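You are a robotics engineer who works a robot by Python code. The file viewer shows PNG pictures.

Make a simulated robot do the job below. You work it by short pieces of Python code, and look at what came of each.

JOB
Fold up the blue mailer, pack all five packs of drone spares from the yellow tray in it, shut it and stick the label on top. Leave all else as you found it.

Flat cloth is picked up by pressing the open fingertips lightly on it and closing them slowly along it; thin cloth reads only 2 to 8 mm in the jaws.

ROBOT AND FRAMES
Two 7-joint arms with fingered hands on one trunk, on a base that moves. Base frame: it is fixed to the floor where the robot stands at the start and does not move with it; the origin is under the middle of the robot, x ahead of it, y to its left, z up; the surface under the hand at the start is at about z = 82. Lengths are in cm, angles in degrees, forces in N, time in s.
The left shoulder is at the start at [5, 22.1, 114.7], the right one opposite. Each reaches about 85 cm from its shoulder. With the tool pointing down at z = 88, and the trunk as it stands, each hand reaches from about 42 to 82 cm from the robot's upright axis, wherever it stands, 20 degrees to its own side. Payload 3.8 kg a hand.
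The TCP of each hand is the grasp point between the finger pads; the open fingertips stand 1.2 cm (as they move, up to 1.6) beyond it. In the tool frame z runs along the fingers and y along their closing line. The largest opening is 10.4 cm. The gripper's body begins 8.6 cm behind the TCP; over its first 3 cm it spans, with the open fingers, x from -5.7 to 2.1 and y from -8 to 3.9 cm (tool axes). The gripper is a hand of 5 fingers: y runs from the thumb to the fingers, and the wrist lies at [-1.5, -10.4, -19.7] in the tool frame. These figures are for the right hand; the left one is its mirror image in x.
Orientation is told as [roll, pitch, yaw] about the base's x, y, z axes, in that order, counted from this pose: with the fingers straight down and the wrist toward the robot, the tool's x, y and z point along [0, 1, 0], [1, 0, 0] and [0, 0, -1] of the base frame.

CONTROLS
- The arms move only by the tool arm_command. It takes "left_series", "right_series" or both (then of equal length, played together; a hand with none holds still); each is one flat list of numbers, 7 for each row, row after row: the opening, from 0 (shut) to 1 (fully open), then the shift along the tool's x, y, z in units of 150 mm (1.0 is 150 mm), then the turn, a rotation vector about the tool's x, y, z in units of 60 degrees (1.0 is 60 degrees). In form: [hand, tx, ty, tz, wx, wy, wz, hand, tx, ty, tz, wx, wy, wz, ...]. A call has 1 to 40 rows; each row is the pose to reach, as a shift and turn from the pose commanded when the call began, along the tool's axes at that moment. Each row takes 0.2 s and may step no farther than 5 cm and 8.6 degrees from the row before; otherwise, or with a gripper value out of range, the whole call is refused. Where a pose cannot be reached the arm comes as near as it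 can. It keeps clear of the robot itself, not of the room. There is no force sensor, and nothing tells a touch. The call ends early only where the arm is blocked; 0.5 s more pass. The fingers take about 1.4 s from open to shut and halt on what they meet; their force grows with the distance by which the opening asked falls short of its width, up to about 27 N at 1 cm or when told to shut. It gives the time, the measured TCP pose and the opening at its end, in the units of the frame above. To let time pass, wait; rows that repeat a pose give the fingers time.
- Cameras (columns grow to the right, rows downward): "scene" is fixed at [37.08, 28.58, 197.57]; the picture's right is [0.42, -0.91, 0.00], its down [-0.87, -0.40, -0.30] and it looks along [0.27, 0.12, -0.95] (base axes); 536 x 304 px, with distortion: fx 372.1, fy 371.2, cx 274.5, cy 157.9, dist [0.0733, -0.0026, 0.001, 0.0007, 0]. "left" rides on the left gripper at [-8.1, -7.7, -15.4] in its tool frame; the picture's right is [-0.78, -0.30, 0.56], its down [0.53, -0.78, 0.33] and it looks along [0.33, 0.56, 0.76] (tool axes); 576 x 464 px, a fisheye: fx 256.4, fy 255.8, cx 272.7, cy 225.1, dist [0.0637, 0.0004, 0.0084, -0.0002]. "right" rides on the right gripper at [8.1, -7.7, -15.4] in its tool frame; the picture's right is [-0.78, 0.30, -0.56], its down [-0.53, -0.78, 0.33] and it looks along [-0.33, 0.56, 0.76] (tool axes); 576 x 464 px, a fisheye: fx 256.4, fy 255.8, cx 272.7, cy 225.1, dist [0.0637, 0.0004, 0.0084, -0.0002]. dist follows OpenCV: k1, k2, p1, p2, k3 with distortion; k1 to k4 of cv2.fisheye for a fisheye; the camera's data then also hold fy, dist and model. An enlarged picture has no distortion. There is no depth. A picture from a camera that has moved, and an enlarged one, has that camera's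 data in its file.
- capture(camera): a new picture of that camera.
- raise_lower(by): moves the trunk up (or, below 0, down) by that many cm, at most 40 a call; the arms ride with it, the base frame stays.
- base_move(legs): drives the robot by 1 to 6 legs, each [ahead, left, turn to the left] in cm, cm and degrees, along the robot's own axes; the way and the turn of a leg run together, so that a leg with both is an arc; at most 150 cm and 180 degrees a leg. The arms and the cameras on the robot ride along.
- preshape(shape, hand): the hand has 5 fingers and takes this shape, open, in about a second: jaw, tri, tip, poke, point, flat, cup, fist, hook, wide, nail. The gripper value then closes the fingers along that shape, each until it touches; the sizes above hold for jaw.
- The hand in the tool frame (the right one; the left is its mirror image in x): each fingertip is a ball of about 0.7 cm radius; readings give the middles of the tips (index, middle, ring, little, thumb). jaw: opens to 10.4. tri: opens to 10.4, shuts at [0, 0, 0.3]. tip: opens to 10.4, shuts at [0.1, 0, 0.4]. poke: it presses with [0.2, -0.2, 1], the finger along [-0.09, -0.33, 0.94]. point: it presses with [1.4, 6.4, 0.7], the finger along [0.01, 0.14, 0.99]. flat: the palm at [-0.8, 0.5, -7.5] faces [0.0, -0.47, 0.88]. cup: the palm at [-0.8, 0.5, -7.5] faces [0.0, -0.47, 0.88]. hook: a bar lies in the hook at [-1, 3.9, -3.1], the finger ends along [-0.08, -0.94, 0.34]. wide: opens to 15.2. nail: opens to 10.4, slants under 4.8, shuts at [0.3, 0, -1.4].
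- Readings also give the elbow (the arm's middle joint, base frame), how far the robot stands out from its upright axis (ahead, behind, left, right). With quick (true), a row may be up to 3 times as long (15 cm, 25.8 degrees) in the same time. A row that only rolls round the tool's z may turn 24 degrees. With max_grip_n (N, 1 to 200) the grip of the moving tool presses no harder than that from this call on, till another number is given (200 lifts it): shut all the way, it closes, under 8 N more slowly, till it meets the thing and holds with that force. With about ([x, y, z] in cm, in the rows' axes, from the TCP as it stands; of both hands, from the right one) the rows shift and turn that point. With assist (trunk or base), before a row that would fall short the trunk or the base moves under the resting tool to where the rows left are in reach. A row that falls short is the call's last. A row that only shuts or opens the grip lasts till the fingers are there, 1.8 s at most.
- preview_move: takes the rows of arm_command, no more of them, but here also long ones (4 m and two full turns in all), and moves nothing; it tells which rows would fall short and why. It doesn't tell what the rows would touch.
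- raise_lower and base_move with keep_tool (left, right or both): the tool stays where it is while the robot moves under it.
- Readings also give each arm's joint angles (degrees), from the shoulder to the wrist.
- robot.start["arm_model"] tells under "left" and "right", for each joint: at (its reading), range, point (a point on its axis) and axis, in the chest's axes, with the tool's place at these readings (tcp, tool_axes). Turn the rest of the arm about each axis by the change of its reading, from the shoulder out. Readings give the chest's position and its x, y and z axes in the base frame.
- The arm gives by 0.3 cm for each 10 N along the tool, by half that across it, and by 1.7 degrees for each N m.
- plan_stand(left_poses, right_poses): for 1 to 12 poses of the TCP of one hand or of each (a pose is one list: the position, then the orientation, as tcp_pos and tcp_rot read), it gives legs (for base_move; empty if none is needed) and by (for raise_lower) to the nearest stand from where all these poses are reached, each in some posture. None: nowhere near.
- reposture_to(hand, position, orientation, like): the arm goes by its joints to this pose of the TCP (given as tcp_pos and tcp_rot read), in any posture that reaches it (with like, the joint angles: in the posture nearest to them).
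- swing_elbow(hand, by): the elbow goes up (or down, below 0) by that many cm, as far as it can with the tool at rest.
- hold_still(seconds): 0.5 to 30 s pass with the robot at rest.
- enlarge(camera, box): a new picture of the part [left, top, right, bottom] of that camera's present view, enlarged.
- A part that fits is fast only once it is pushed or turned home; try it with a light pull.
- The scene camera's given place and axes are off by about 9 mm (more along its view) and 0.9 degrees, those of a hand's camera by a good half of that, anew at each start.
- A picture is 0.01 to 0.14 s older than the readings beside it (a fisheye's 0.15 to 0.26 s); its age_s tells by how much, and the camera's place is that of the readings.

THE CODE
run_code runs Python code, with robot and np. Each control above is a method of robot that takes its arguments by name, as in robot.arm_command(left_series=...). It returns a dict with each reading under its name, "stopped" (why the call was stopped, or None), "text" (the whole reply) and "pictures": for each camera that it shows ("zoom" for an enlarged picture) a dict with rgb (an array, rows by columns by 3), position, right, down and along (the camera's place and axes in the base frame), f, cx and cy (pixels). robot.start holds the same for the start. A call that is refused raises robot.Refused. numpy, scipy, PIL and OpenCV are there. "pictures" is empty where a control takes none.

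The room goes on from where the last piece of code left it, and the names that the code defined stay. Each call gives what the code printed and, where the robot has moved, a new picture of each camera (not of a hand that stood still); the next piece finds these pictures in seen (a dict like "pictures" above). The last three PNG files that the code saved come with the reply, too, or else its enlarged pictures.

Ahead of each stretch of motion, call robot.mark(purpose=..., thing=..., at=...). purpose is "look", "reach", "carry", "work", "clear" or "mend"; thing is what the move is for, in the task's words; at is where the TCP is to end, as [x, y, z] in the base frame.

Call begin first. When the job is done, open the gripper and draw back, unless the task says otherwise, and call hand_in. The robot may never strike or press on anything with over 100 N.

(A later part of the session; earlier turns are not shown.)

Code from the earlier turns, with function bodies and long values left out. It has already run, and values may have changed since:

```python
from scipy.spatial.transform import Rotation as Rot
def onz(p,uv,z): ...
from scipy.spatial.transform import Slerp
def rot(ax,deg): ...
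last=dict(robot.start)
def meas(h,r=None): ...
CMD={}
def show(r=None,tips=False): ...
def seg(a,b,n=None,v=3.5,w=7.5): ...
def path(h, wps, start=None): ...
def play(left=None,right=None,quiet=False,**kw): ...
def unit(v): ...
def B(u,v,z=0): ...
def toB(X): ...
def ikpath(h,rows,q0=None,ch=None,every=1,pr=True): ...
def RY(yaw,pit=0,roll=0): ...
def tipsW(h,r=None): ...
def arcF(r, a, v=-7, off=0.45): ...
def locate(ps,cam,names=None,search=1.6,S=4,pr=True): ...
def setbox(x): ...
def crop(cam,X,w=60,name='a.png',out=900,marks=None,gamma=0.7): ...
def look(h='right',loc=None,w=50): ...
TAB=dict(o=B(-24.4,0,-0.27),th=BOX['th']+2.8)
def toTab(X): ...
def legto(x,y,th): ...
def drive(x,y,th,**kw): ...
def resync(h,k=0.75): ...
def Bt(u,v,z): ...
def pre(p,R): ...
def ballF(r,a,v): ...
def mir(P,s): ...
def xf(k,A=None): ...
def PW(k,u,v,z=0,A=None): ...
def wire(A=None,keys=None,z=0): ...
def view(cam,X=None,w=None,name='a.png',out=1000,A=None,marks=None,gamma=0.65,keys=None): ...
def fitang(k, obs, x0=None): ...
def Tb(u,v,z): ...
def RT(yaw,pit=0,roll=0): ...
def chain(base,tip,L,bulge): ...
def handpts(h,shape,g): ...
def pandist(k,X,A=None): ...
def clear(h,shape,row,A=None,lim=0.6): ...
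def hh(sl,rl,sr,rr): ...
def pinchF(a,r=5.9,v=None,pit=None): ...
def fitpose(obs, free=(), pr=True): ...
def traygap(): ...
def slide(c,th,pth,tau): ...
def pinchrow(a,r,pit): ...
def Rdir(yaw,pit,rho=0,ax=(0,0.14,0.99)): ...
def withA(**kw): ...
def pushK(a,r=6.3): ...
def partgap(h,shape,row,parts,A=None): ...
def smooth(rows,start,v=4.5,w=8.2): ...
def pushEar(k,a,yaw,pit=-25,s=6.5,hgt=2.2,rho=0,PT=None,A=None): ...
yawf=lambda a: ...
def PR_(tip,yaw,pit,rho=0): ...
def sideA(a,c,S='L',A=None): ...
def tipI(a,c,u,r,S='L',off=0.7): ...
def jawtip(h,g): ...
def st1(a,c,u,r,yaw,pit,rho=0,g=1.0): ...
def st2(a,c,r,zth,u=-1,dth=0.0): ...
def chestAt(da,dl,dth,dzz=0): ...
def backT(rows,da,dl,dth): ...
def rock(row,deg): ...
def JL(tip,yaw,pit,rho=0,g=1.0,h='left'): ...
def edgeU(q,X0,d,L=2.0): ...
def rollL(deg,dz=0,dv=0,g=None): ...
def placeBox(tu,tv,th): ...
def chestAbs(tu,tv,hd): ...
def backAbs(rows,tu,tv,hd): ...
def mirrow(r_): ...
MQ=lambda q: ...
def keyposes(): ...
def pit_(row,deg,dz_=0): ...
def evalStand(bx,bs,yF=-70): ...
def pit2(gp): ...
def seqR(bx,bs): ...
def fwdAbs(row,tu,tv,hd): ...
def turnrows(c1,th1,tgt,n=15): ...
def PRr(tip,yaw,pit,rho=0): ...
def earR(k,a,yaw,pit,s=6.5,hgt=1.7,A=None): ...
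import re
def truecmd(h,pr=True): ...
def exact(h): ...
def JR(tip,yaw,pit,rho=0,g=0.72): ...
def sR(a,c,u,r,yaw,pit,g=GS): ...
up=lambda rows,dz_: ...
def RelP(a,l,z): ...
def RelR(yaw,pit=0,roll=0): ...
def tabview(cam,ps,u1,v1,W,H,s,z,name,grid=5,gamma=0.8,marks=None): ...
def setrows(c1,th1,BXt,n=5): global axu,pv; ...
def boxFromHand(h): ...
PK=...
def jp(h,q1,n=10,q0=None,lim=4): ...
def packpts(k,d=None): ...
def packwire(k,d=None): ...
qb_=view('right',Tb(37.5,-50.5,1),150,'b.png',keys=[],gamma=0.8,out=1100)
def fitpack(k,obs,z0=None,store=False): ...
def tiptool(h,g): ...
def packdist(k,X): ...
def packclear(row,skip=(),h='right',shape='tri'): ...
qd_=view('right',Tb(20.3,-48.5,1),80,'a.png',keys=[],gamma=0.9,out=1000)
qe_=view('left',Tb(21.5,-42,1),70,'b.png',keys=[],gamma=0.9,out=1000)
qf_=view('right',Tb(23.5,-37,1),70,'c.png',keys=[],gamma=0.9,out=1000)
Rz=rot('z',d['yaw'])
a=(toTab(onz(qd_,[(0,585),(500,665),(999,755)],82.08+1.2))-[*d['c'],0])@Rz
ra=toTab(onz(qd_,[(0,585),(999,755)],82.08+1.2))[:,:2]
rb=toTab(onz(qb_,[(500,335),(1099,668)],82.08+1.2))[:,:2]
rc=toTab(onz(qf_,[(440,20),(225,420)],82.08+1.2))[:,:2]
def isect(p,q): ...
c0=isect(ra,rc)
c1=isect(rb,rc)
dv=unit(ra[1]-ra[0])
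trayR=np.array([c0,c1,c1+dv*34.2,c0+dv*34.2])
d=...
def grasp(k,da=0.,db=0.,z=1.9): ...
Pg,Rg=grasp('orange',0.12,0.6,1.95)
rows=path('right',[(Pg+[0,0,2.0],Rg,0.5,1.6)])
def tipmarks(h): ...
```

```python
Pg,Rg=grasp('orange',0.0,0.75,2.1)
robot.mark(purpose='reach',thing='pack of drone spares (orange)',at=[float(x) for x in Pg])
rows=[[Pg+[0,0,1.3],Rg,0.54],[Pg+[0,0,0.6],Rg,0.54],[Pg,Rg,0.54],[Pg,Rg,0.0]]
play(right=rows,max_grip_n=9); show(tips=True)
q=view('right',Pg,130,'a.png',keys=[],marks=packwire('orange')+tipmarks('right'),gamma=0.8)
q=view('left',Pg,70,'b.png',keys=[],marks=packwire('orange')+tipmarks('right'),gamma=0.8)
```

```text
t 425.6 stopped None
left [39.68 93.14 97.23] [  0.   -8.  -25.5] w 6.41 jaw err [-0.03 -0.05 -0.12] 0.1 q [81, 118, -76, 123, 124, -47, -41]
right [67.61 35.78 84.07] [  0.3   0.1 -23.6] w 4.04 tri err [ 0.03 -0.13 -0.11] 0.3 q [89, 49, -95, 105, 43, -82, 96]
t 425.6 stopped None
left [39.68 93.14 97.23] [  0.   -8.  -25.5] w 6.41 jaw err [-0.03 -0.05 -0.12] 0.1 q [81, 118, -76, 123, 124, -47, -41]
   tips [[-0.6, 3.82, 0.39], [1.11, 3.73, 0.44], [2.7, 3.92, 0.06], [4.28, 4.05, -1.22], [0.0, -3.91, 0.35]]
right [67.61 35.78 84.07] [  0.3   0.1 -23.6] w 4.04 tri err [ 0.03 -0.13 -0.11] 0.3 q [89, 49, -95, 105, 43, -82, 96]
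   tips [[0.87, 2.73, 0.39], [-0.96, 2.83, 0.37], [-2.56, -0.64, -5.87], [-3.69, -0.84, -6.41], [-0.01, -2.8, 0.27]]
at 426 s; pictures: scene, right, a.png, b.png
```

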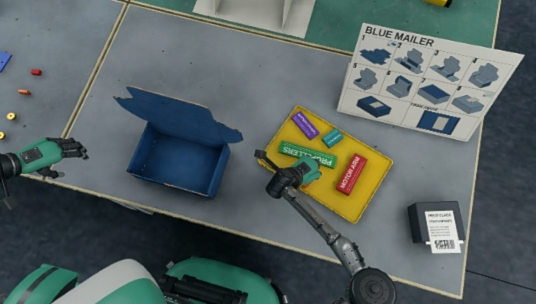

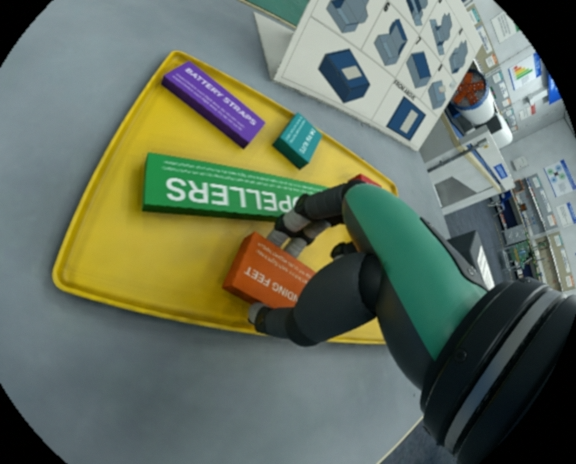

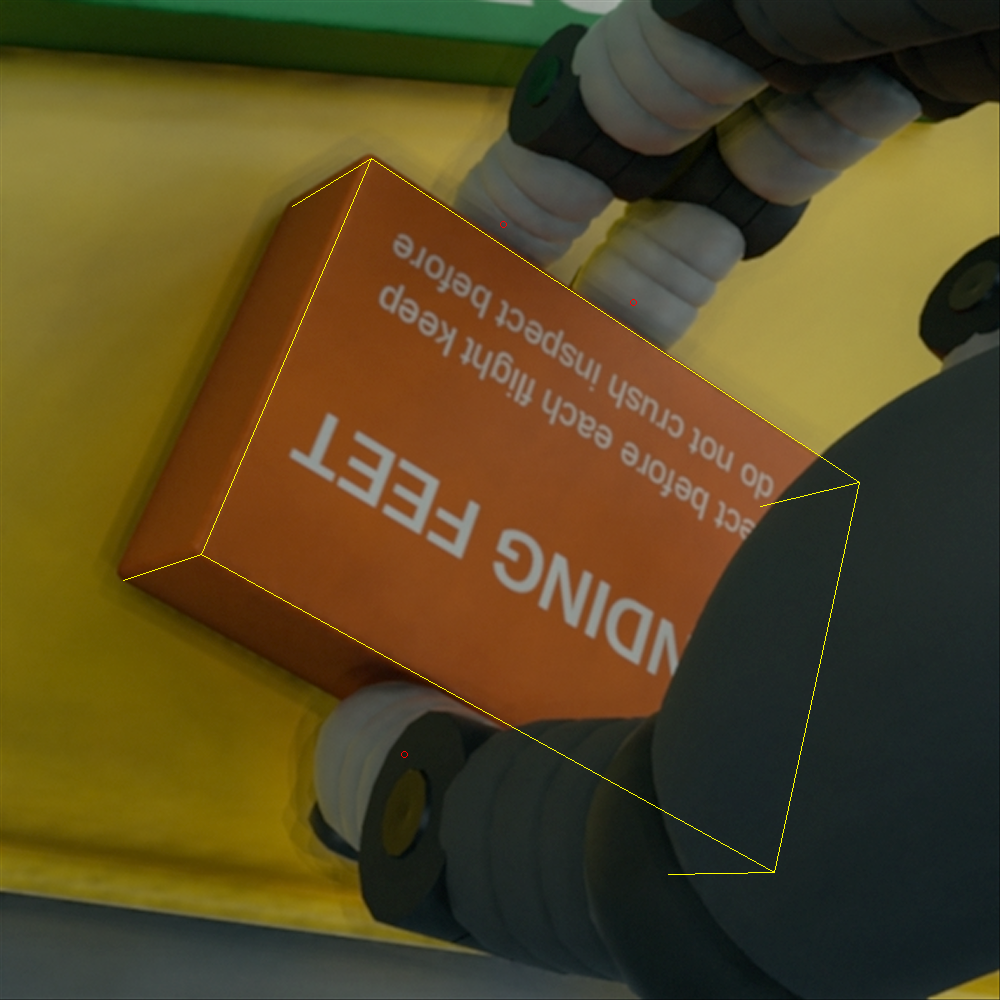

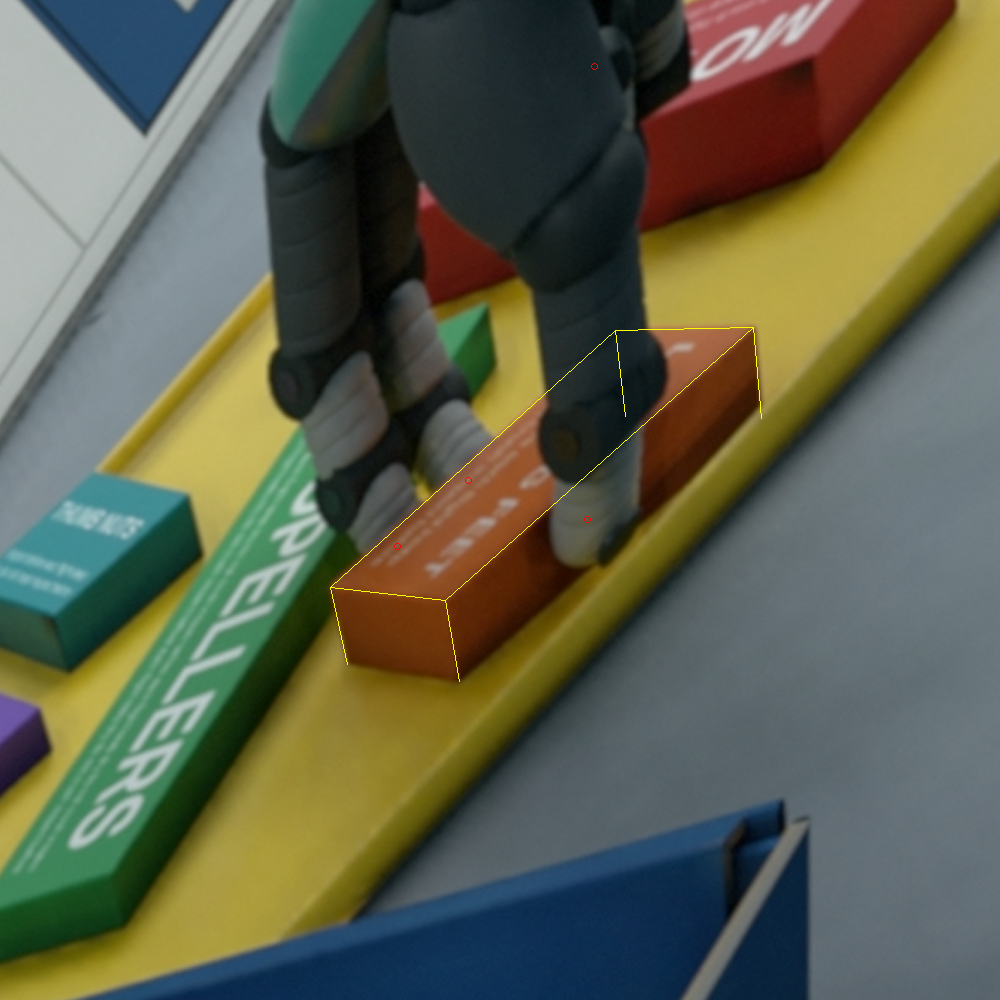

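```python
def curve(h,wps,v=4.0,w=7.8,start=None,rad=6,slow=(1.2,1.0),acc=0.45):
    # rounded polyline; wps: (pos,R,g); speed eases at both ends
    cur=start or CMD[h]; K=[cur]
    for x in wps: K.append([np.array(x[0],float),x[1] if x[1] is not None else K[-1][1],x[2] if len(x)>2 and x[2] is not None else K[-1][2]])
    Pn=np.array([k[0] for k in K]); L=np.linalg.norm(np.diff(Pn,axis=0),axis=1); S=np.r_[0,np.cumsum(np.maximum(L,1e-3))]
    ss=np.linspace(0,S[-1],600); pts=np.array([np.interp(ss,S,Pn[:,j]) for j in range(3)]).T
    for i in range(1,len(K)-1):
        r=min(rad,L[i-1]*(0.5 if i>1 else 0.7),L[i]*(0.5 if i<len(K)-2 else 0.7)); m=abs(ss-S[i])<r; t=((ss[m]-S[i]+r)/(2*r))[:,None]
        a=Pn[i]+(Pn[i-1]-Pn[i])*r/L[i-1]; b=Pn[i]+(Pn[i+1]-Pn[i])*r/L[i]; pts[m]=a*(1-t)**2+2*Pn[i]*t*(1-t)+b*t**2
    Rs=Slerp(S,Rot.from_matrix([k[1] for k in K]))(ss); gs=np.interp(ss,S,[k[2] for k in K])
    ds=np.linalg.norm(np.diff(pts,axis=0),axis=1); da=np.degrees((Rs[1:]*Rs[:-1].inv()).magnitude()); cs=np.cumsum(ds)
    vv=np.minimum(v,np.minimum(slow[0]+acc*cs,slow[1]+acc*(cs[-1]-cs)))
    T=np.r_[0,np.cumsum(np.maximum(ds/vv,da/w))]; n=int(np.ceil(T[-1])); idx=np.clip(np.searchsorted(T,np.linspace(0,T[-1],n+1)[1:]),0,599); idx[-1]=599
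    return [[pts[i],Rs[i].as_matrix(),float(gs[i])] for i in idx]
def chk(rows,h='right',shape='tri',lim=1.2,other=True,g=None,A=None):
    o='left' if h=='right' else 'right'
    for i,r_ in enumerate(rows):
        r2=[r_[0],r_[1],g if g is not None else r_[2]]
        s=clear(h,shape,r2,A=A,lim=lim); s=' '.join(re.findall(r'(?!table|base)\b\w+:\w+ -?[\d.]+',s))
        x=(hh(last['left_shape'],CMD['left'],shape,r2) if h=='right' else hh(shape,r2,last['right_shape'],CMD['right'])) if other else '99'
        print(i,toB(r_[0]).round(1),'%.2f'%r_[2],s,x if float(x.split()[0])<5 else '')
    ikpath(h,rows)
Pp=B(-2.45,8.0,1.5)
rows=curve('right',[(Pg+[0,0,7],None),(B(-3,-22,12),RY(-8)),(B(-1.5,7.8,12),RY(0)),(Pp+[0,0,2.0],None)],rad=5)
chk(rows,g=0.42)
```

```text
0 [  7.  -36.5   3.4] 0.00  
1 [  6.9 -36.3   5.7] 0.00  
2 [  5.9 -34.9   8.5] 0.00  
3 [  3.8 -31.9   9.8] 0.00  
4 [  1.6 -28.7  10.5] 0.00  
5 [ -0.5 -25.6  11.2] 0.00  
6 [ -2.1 -22.1  11.7] 0.00  
7 [ -2.8 -18.4  12. ] 0.00  
8 [ -2.6 -14.5  12. ] 0.00  
9 [ -2.4 -10.6  12. ] 0.00  
10 [-2.2 -6.8 12. ] 0.00  
11 [-2.  -2.9 12. ] 0.00  
12 [-1.8  1.  12. ] 0.00  
13 [-1.7  4.8 11.7] 0.00  
14 [-1.8  7.5  9.3] 0.00  3.2 palm/cam
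15 [-2.1  7.9  6.4] 0.00  2.1 idx1/cam
16 [-2.3  8.   4.7] 0.00 F:th2 1.2 1.8 idx1/cam
17 [-2.5  8.   3.5] 0.00 F:th1 1.0 F:th2 1.0 F:th3 1.0 1.7 idx1/cam
right max err 0.00 end q [85, -18, -92, 68, 40, -86, 89] elbow [ 41.79  42.49 107.67]
at 426 s; pictures: none, as the robot has not moved
```

```python
robot.mark(purpose='carry',thing='pack of drone spares (orange)',at=[float(x) for x in Pp])
L=seg(CMD['left'],[CMD['left'][0]+rot('z',TAB['th'])@[1,6,2],CMD['left'][1],CMD['left'][2]],n=8)
ikpath('left',L)
play(left=L,right=rows)
q=view('right',B(0,6,3),260,'a.png',keys=['F','K','IL','PL','base'],gamma=0.6)
q=view('left',B(-2,5,5),170,'b.png',keys=['F','K','SL','IR','PR'],gamma=0.6)
```

```text
left max err 0.00 end q [104, 114, -88, 110, 120, -62, -44] elbow [ -2.57  96.18 113.49]
t 429.9 stopped None
left [39.69 99.23 99.35] [  0.   -8.  -25.5] w 6.41 jaw err [-0.01 -0.04  0.  ] 0.1 q [83, 115, -74, 110, 129, -56, -49]
right [51.32 78.46 86.09] [0.2 0.1 8.7] w 3.86 tri err [-0.08  0.03  0.24] 0.3 q [86, -18, -93, 68, 41, -86, 90]
at 430 s; pictures: scene, right, left, a.png, b.png
```

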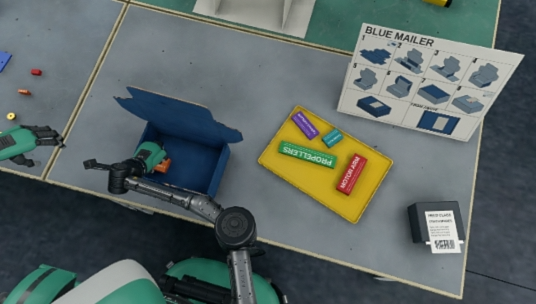

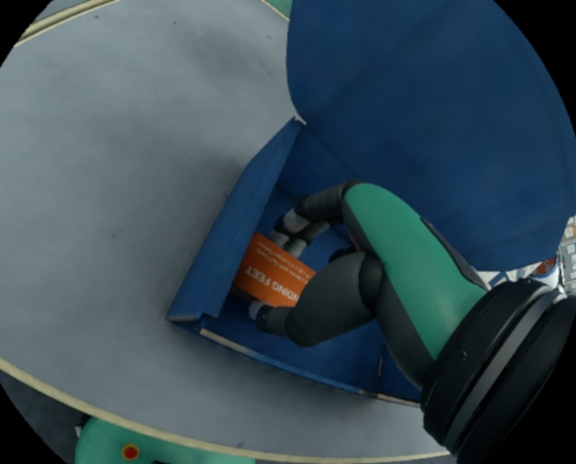

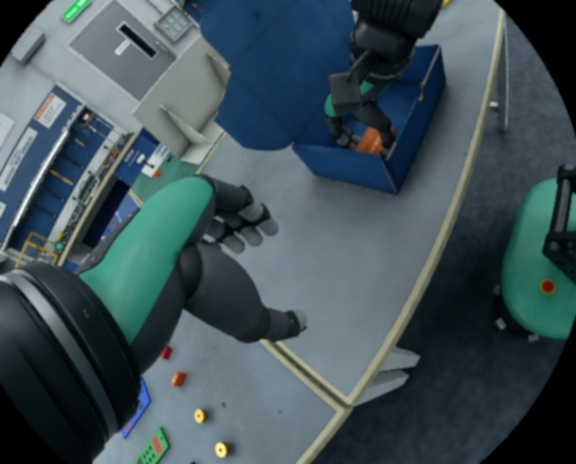

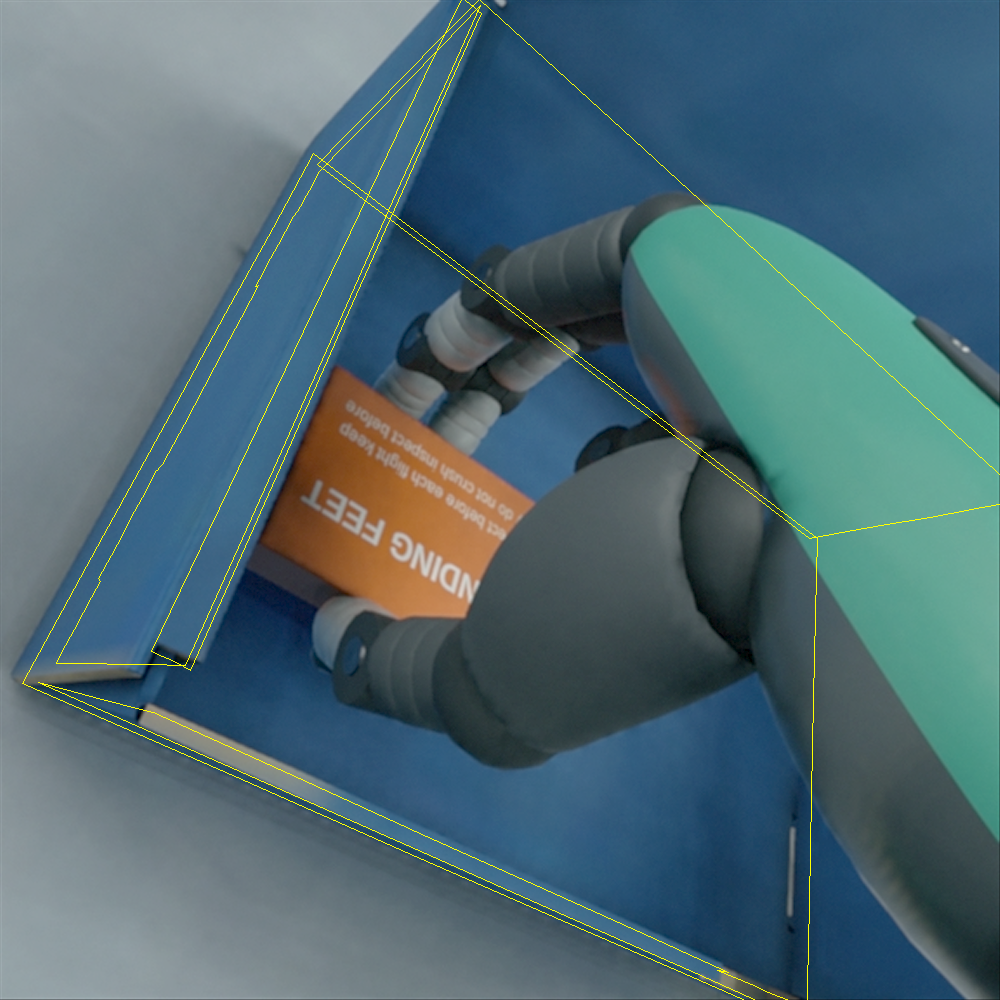

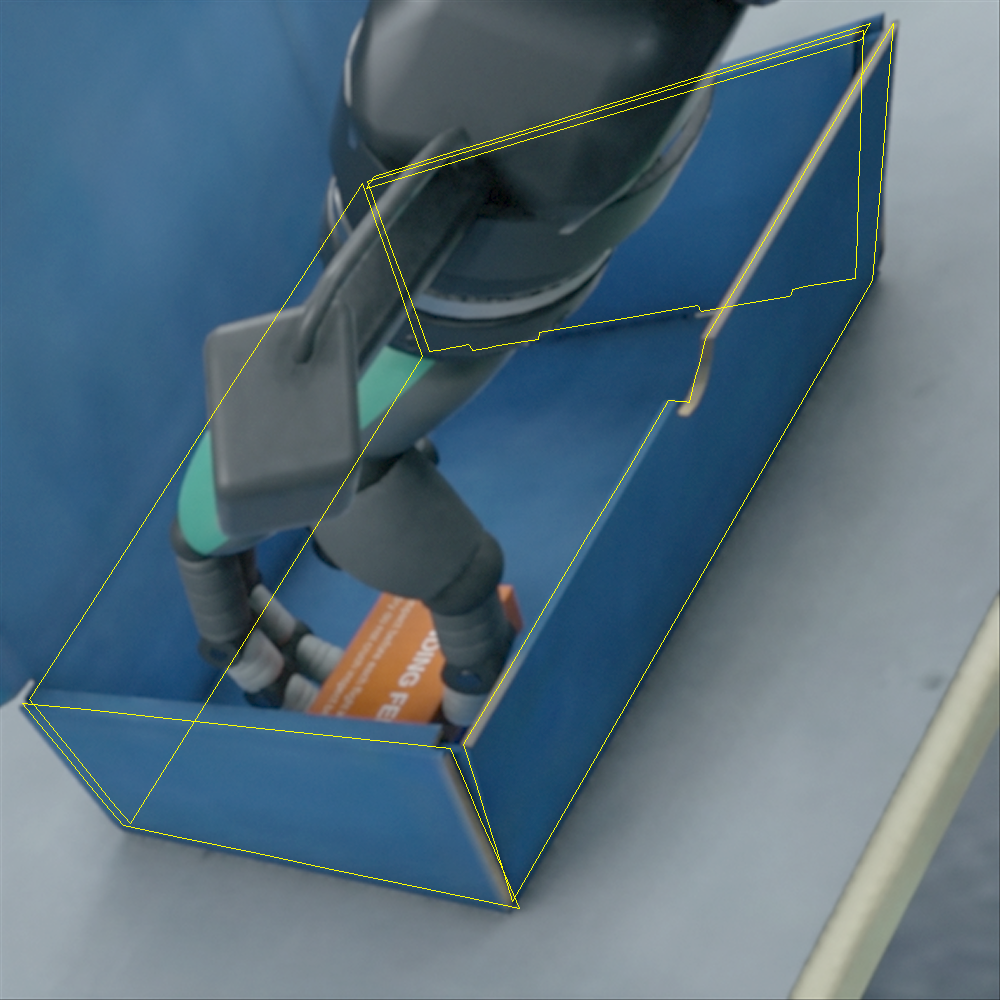

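```python
print(last['right_fingertips'])
Pp=B(-2.45,7.9,1.25)
robot.mark(purpose='carry',thing='pack of drone spares (orange)',at=[float(x) for x in Pp])
play(right=[[Pp+[0,0,1.1],RY(0),0],[Pp+[0,0,0.35],RY(0),0],[Pp,RY(0),0],[Pp,RY(0),0.54]])
Pg,Rg=grasp('red',0,0,2.15)
rows=curve('right',[(B(-2,7.5,12),RY(0),0.54),(B(-3,-20,12.5),RY(40),0.54),(Pg+[0,0,9],Rg,0.54),(Pg+[0,0,2.3],Rg,0.54)],rad=5)
chk(rows)
q=view('left',B(-2,5,3),130,'b.png',keys=[],gamma=0.6)
```

```text
[[0.83, 2.65, 0.43], [-0.83, 2.58, 0.41], [-2.49, -0.52, -6.53], [-3.7, -0.67, -6.97], [0.05, -2.85, 0.26]]
t 432.0 stopped None
left [39.72 99.14 99.28] [  0.   -8.  -25.5] w 6.41 jaw err [ 0.02 -0.13 -0.07] 0.1 q [83, 115, -75, 111, 129, -55, -49]
right [51.39 78.34 83.57] [0.2 0.1 8.7] w 5.63 tri err [-0.03  0.01 -0.03] 0.3 q [81, -18, -92, 67, 36, -85, 89]
0 [-2.4  7.8  2.8] 0.54 F:th1 0.7 F:th2 0.6 F:th3 0.6 
1 [-2.3  7.8  5.2] 0.54 F:th2 0.8 F:th3 0.9 
2 [-2.1  7.4  8.8] 0.54  
3 [-2.1  5.  11.6] 0.54  
4 [-2.2  1.1 12.1] 0.54  
5 [-2.4 -2.8 12.2] 0.54  
6 [-2.5 -6.6 12.3] 0.54  
7 [ -2.7 -10.6  12.3] 0.54  
8 [ -2.8 -14.5  12.4] 0.54  
9 [ -2.7 -18.4  12.4] 0.54  
10 [ -1.8 -22.3  12.4] 0.54  
11 [ -0.4 -25.9  12.2] 0.54  
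12 [  1.3 -29.6  12. ] 0.54  
13 [  2.8 -33.1  11.8] 0.54  
14 [  4.5 -36.7  11.6] 0.54  
15 [  6.  -40.3  11.5] 0.54  
16 [  7.6 -43.8  11.3] 0.54  
17 [  9.2 -47.4  11.1] 0.54  
18 [ 10.7 -50.7   9.8] 0.54  
19 [ 11.2 -51.7   7.2] 0.54  
20 [ 11.2 -51.8   5.2] 0.54  
21 [ 11.2 -51.8   4.2] 0.54  
right max err 0.00 end q [74, 45, -52, 45, 101, -86, -82] elbow [ 41.79  11.43 106.74]
at 432 s; pictures: scene, right, b.png
```

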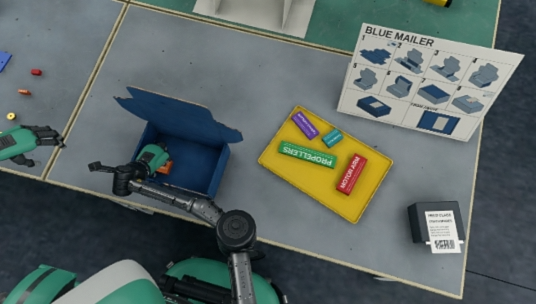

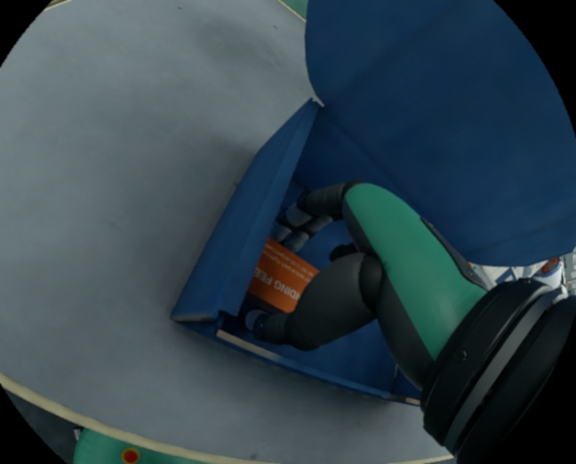

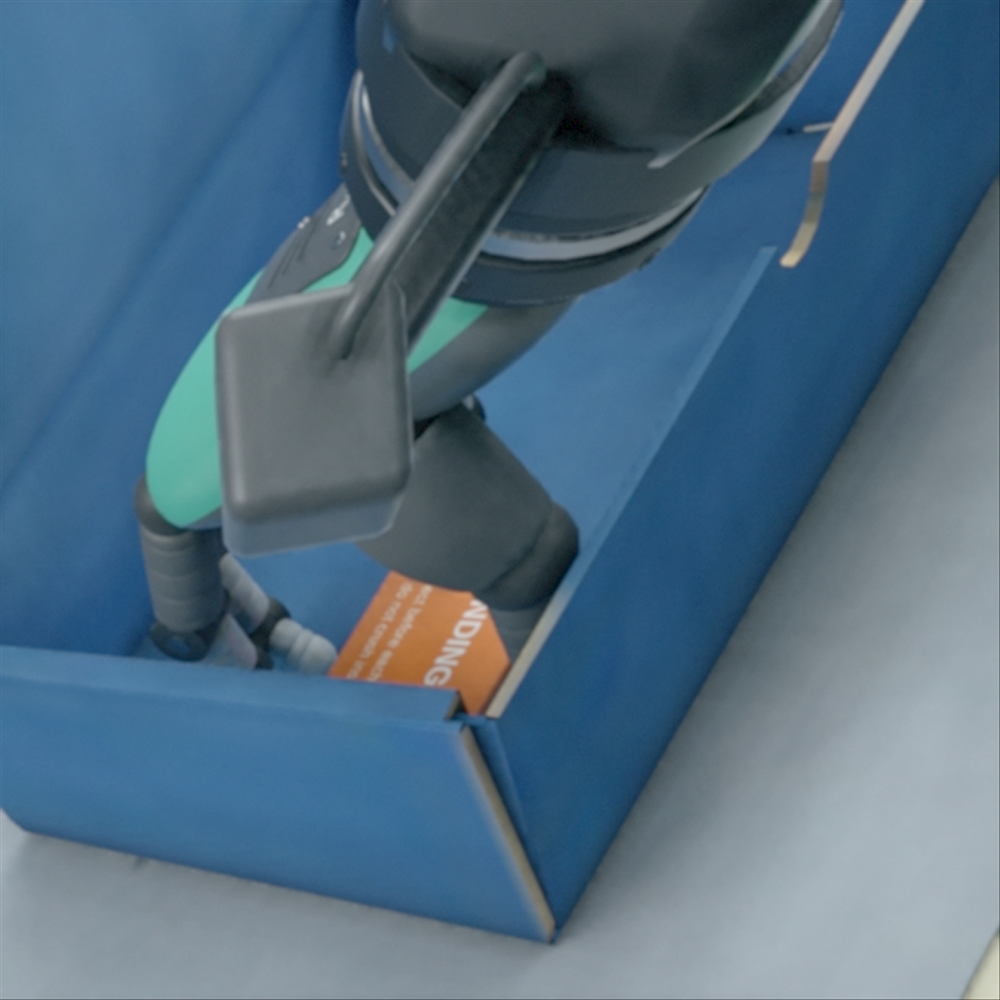

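```python
robot.mark(purpose='reach',thing='pack of drone spares (red)',at=[float(x) for x in Pg])
play(right=rows)
qa_=view('right',Pg,200,'a.png',keys=[],marks=packwire('red')+packwire('green')+tipmarks('right'),gamma=0.8)
qb_=view('left',Pg,70,'b.png',keys=[],marks=packwire('red')+tipmarks('right'),gamma=0.8)
qc_=view('scene',B(0,0,3),90,'c.png',keys=['base','F'],gamma=0.7)
```

```text
t 436.8 stopped None
left [39.74 99.13 99.28] [  0.   -8.  -25.5] w 6.41 jaw err [ 0.04 -0.14 -0.07] 0.1 q [83, 115, -74, 111, 129, -56, -49]
right [74.1  21.5  86.57] [ 0.   0.  85.5] w 5.68 tri err [0.05 0.07 0.04] 0.1 q [79, 47, -66, 46, 111, -82, -83]
at 437 s; pictures: scene, right, a.png, b.png, c.png
```

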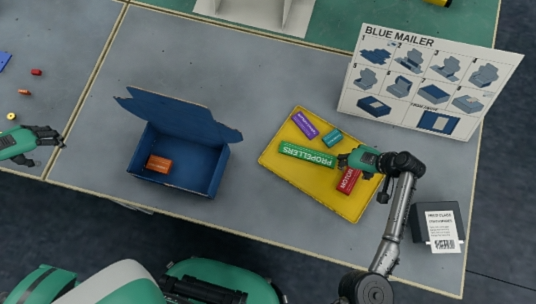

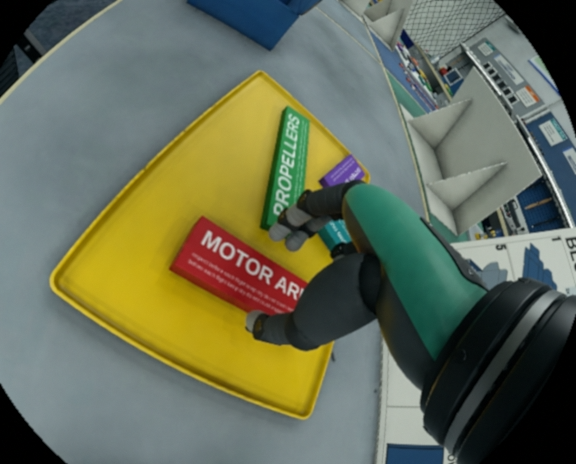

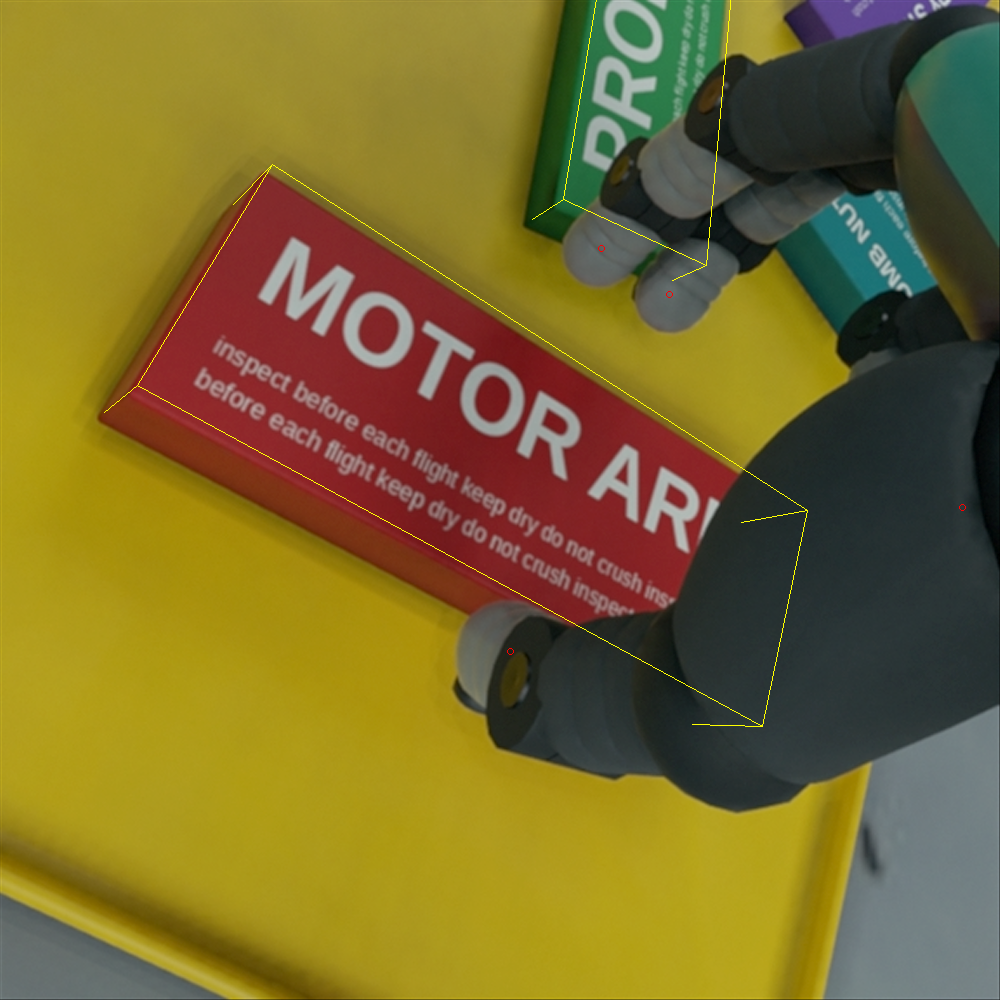

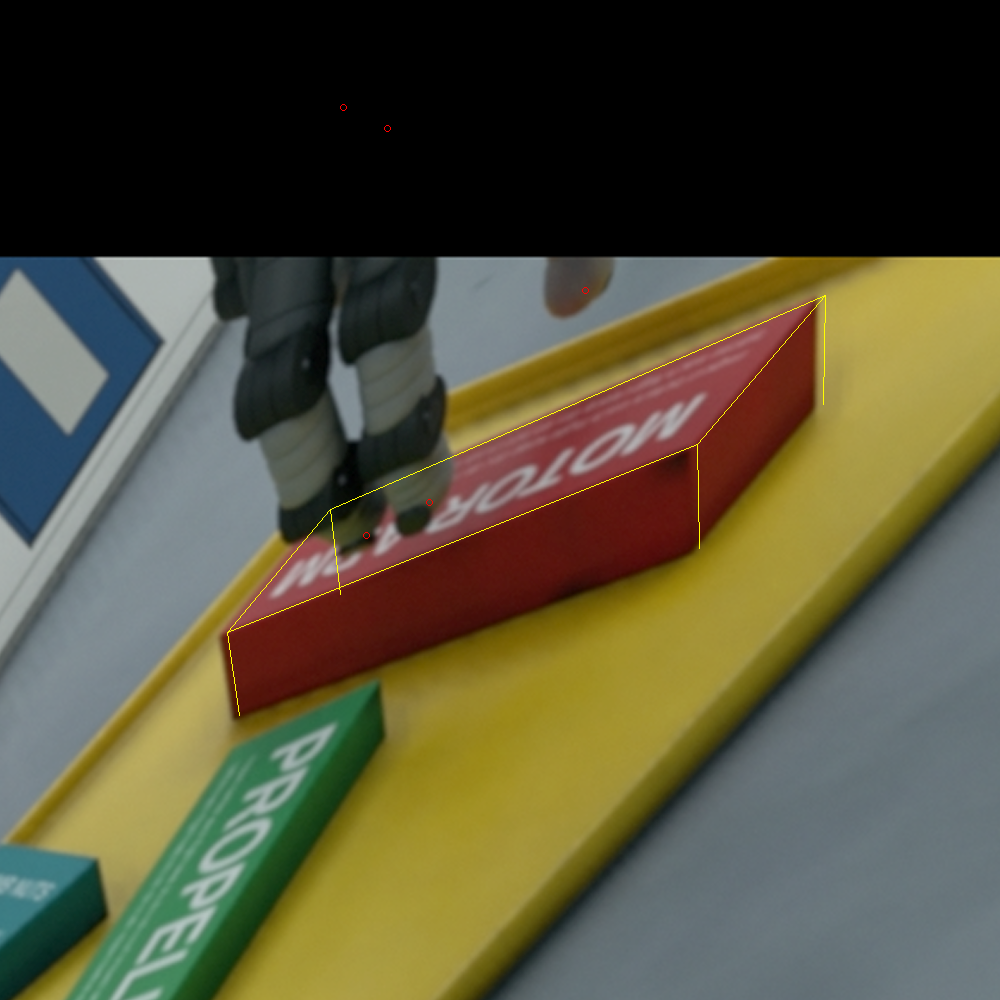

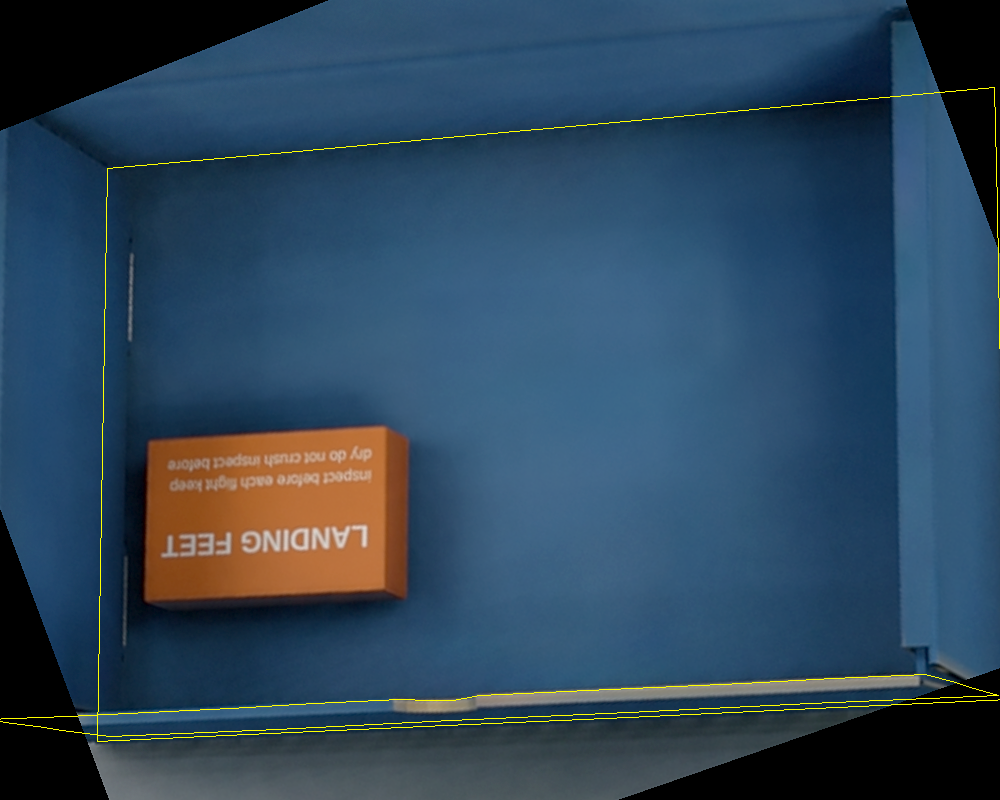

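```python
Pg,Rg=grasp('red',-0.2,0,2.1)
robot.mark(purpose='reach',thing='pack of drone spares (red)',at=[float(x) for x in Pg])
play(right=[[Pg+[0,0,1.3],Rg,0.54],[Pg+[0,0,0.45],Rg,0.54],[Pg,Rg,0.54],[Pg,Rg,0.0]],max_grip_n=9); show(tips=True)
zr=toTab(meas('right')[0])[2]-0.55; print('tcp over pack bottom',zr)
Pp=B(0.4,-6.3,zr+0.0)
rows=curve('right',[(Pg+[0,0,7],None),(B(-1.5,-25,12),RY(86)),(B(0,-6,12),RY(90)),(Pp+[0,0,1.6],None)],rad=5)
chk(rows,g=0.42)
```

```text
t 439.2 stopped None
left [39.73 99.13 99.28] [  0.   -8.  -25.5] w 6.41 jaw err [ 0.03 -0.14 -0.07] 0.1 q [83, 115, -74, 111, 129, -56, -49]
right [73.96 21.19 84.12] [ 0.   0.  85.4] w 3.82 tri err [-0.07 -0.04 -0.06] 0.0 q [77, 46, -65, 43, 110, -81, -86]
t 439.2 stopped None
left [39.73 99.13 99.28] [  0.   -8.  -25.5] w 6.41 jaw err [ 0.03 -0.14 -0.07] 0.1 q [83, 115, -74, 111, 129, -56, -49]
   tips [[-0.6, 3.82, 0.39], [1.11, 3.73, 0.44], [2.7, 3.92, 0.06], [4.28, 4.05, -1.22], [0.0, -3.91, 0.35]]
right [73.96 21.19 84.12] [ 0.   0.  85.4] w 3.82 tri err [-0.07 -0.04 -0.06] 0.0 q [77, 46, -65, 43, 110, -81, -86]
   tips [[0.84, 2.56, 0.4], [-0.89, 2.59, 0.44], [-2.51, -0.7, -5.96], [-3.69, -0.64, -6.6], [0.0, -3.0, 0.28]]
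tcp over pack bottom 1.4916222433028825
0 [ 11.1 -52.    3.5] 0.00  
1 [ 11.  -51.8   5.8] 0.00  
2 [ 10.2 -49.9   8.6] 0.00  
3 [  8.6 -46.5   9.5] 0.00  
4 [  6.9 -42.9   9.9] 0.00  
5 [  5.2 -39.3  10.3] 0.00  
6 [  3.5 -35.7  10.7] 0.00  
7 [  1.8 -32.1  11.2] 0.00  
8 [  0.2 -28.6  11.6] 0.00  
9 [ -0.9 -24.8  11.9] 0.00  
10 [ -1.2 -20.9  12. ] 0.00  
11 [ -0.9 -16.9  12. ] 0.00  
12 [ -0.6 -13.   12. ] 0.00  
13 [-0.2 -9.  11.8] 0.00  
14 [ 0.1 -6.4  9.1] 0.00  
15 [ 0.3 -6.2  6.1] 0.00 PR:th2 1.0 PR:th3 1.0 IR:th2 1.0 IR:th3 1.0 
16 [ 0.3 -6.3  4.3] 0.00 eKR:th2 1.2 PR:th2 0.8 IR:th2 0.8 IR:th3 1.0 
17 [ 0.4 -6.3  3.1] 0.00 eKR:th2 1.0 eKR:th3 1.2 SR:th1 1.1 PR:th1 0.6 PR:th2 0.7 IR:th1 0.6 IR:th2 0.7 IR:th3 0.9 
right max err 0.00 end q [73, 17, -71, 81, 84, -65, -34] elbow [ 44.89  25.25 102.59]
at 439 s; pictures: scene, right
```

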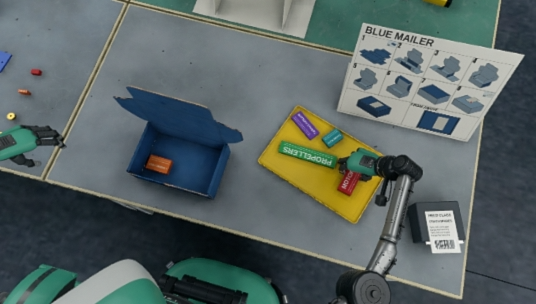

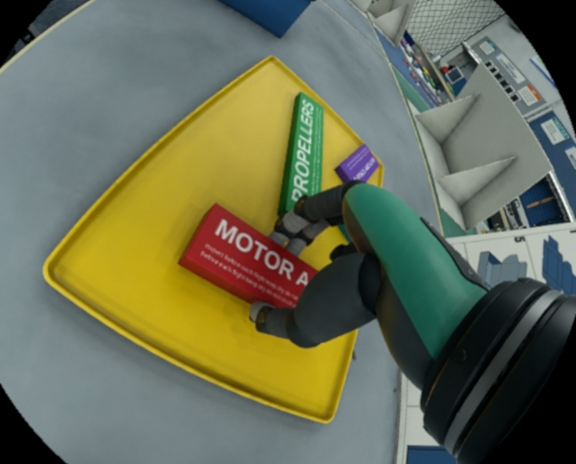

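```python
Pp=B(0.4,-6.2,zr)
rows=curve('right',[(Pg+[0,0,7],None),(B(-1.5,-25,12.5),RY(86)),(B(0,-5.5,12.5),RY(90)),(Pp+[0,0,1.5],None)],rad=5)
robot.mark(purpose='carry',thing='pack of drone spares (red)',at=[float(x) for x in Pp])
play(right=rows); show(tips=True)
q=view('right',B(0,-4,3),280,'a.png',keys=['F','K','IR','PR','base'],gamma=0.6)
q=view('left',B(0,-6,4),130,'b.png',keys=['F','K','SL','IR','PR'],gamma=0.6)
```

```text
t 443.5 stopped None
left [39.7  99.13 99.29] [  0.   -8.  -25.5] w 6.41 jaw err [-0.   -0.14 -0.06] 0.1 q [83, 115, -74, 111, 129, -56, -49]
right [56.45 64.81 85.38] [ 0.1 -0.3 98.9] w 3.84 tri err [ 0.05 -0.02  0.04] 0.3 q [80, 18, -81, 81, 92, -58, -34]
t 443.5 stopped None
left [39.7  99.13 99.29] [  0.   -8.  -25.5] w 6.41 jaw err [-0.   -0.14 -0.06] 0.1 q [83, 115, -74, 111, 129, -56, -49]
   tips [[-0.6, 3.82, 0.39], [1.11, 3.73, 0.44], [2.7, 3.92, 0.06], [4.28, 4.05, -1.22], [0.0, -3.91, 0.35]]
right [56.45 64.81 85.38] [ 0.1 -0.3 98.9] w 3.84 tri err [ 0.05 -0.02  0.04] 0.3 q [80, 18, -81, 81, 92, -58, -34]
   tips [[0.9, 2.48, 0.37], [-0.83, 2.6, 0.46], [-2.48, -0.39, -6.44], [-3.73, -0.49, -6.96], [0.14, -2.91, 0.37]]
at 443 s; pictures: scene, right, a.png, b.png
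```

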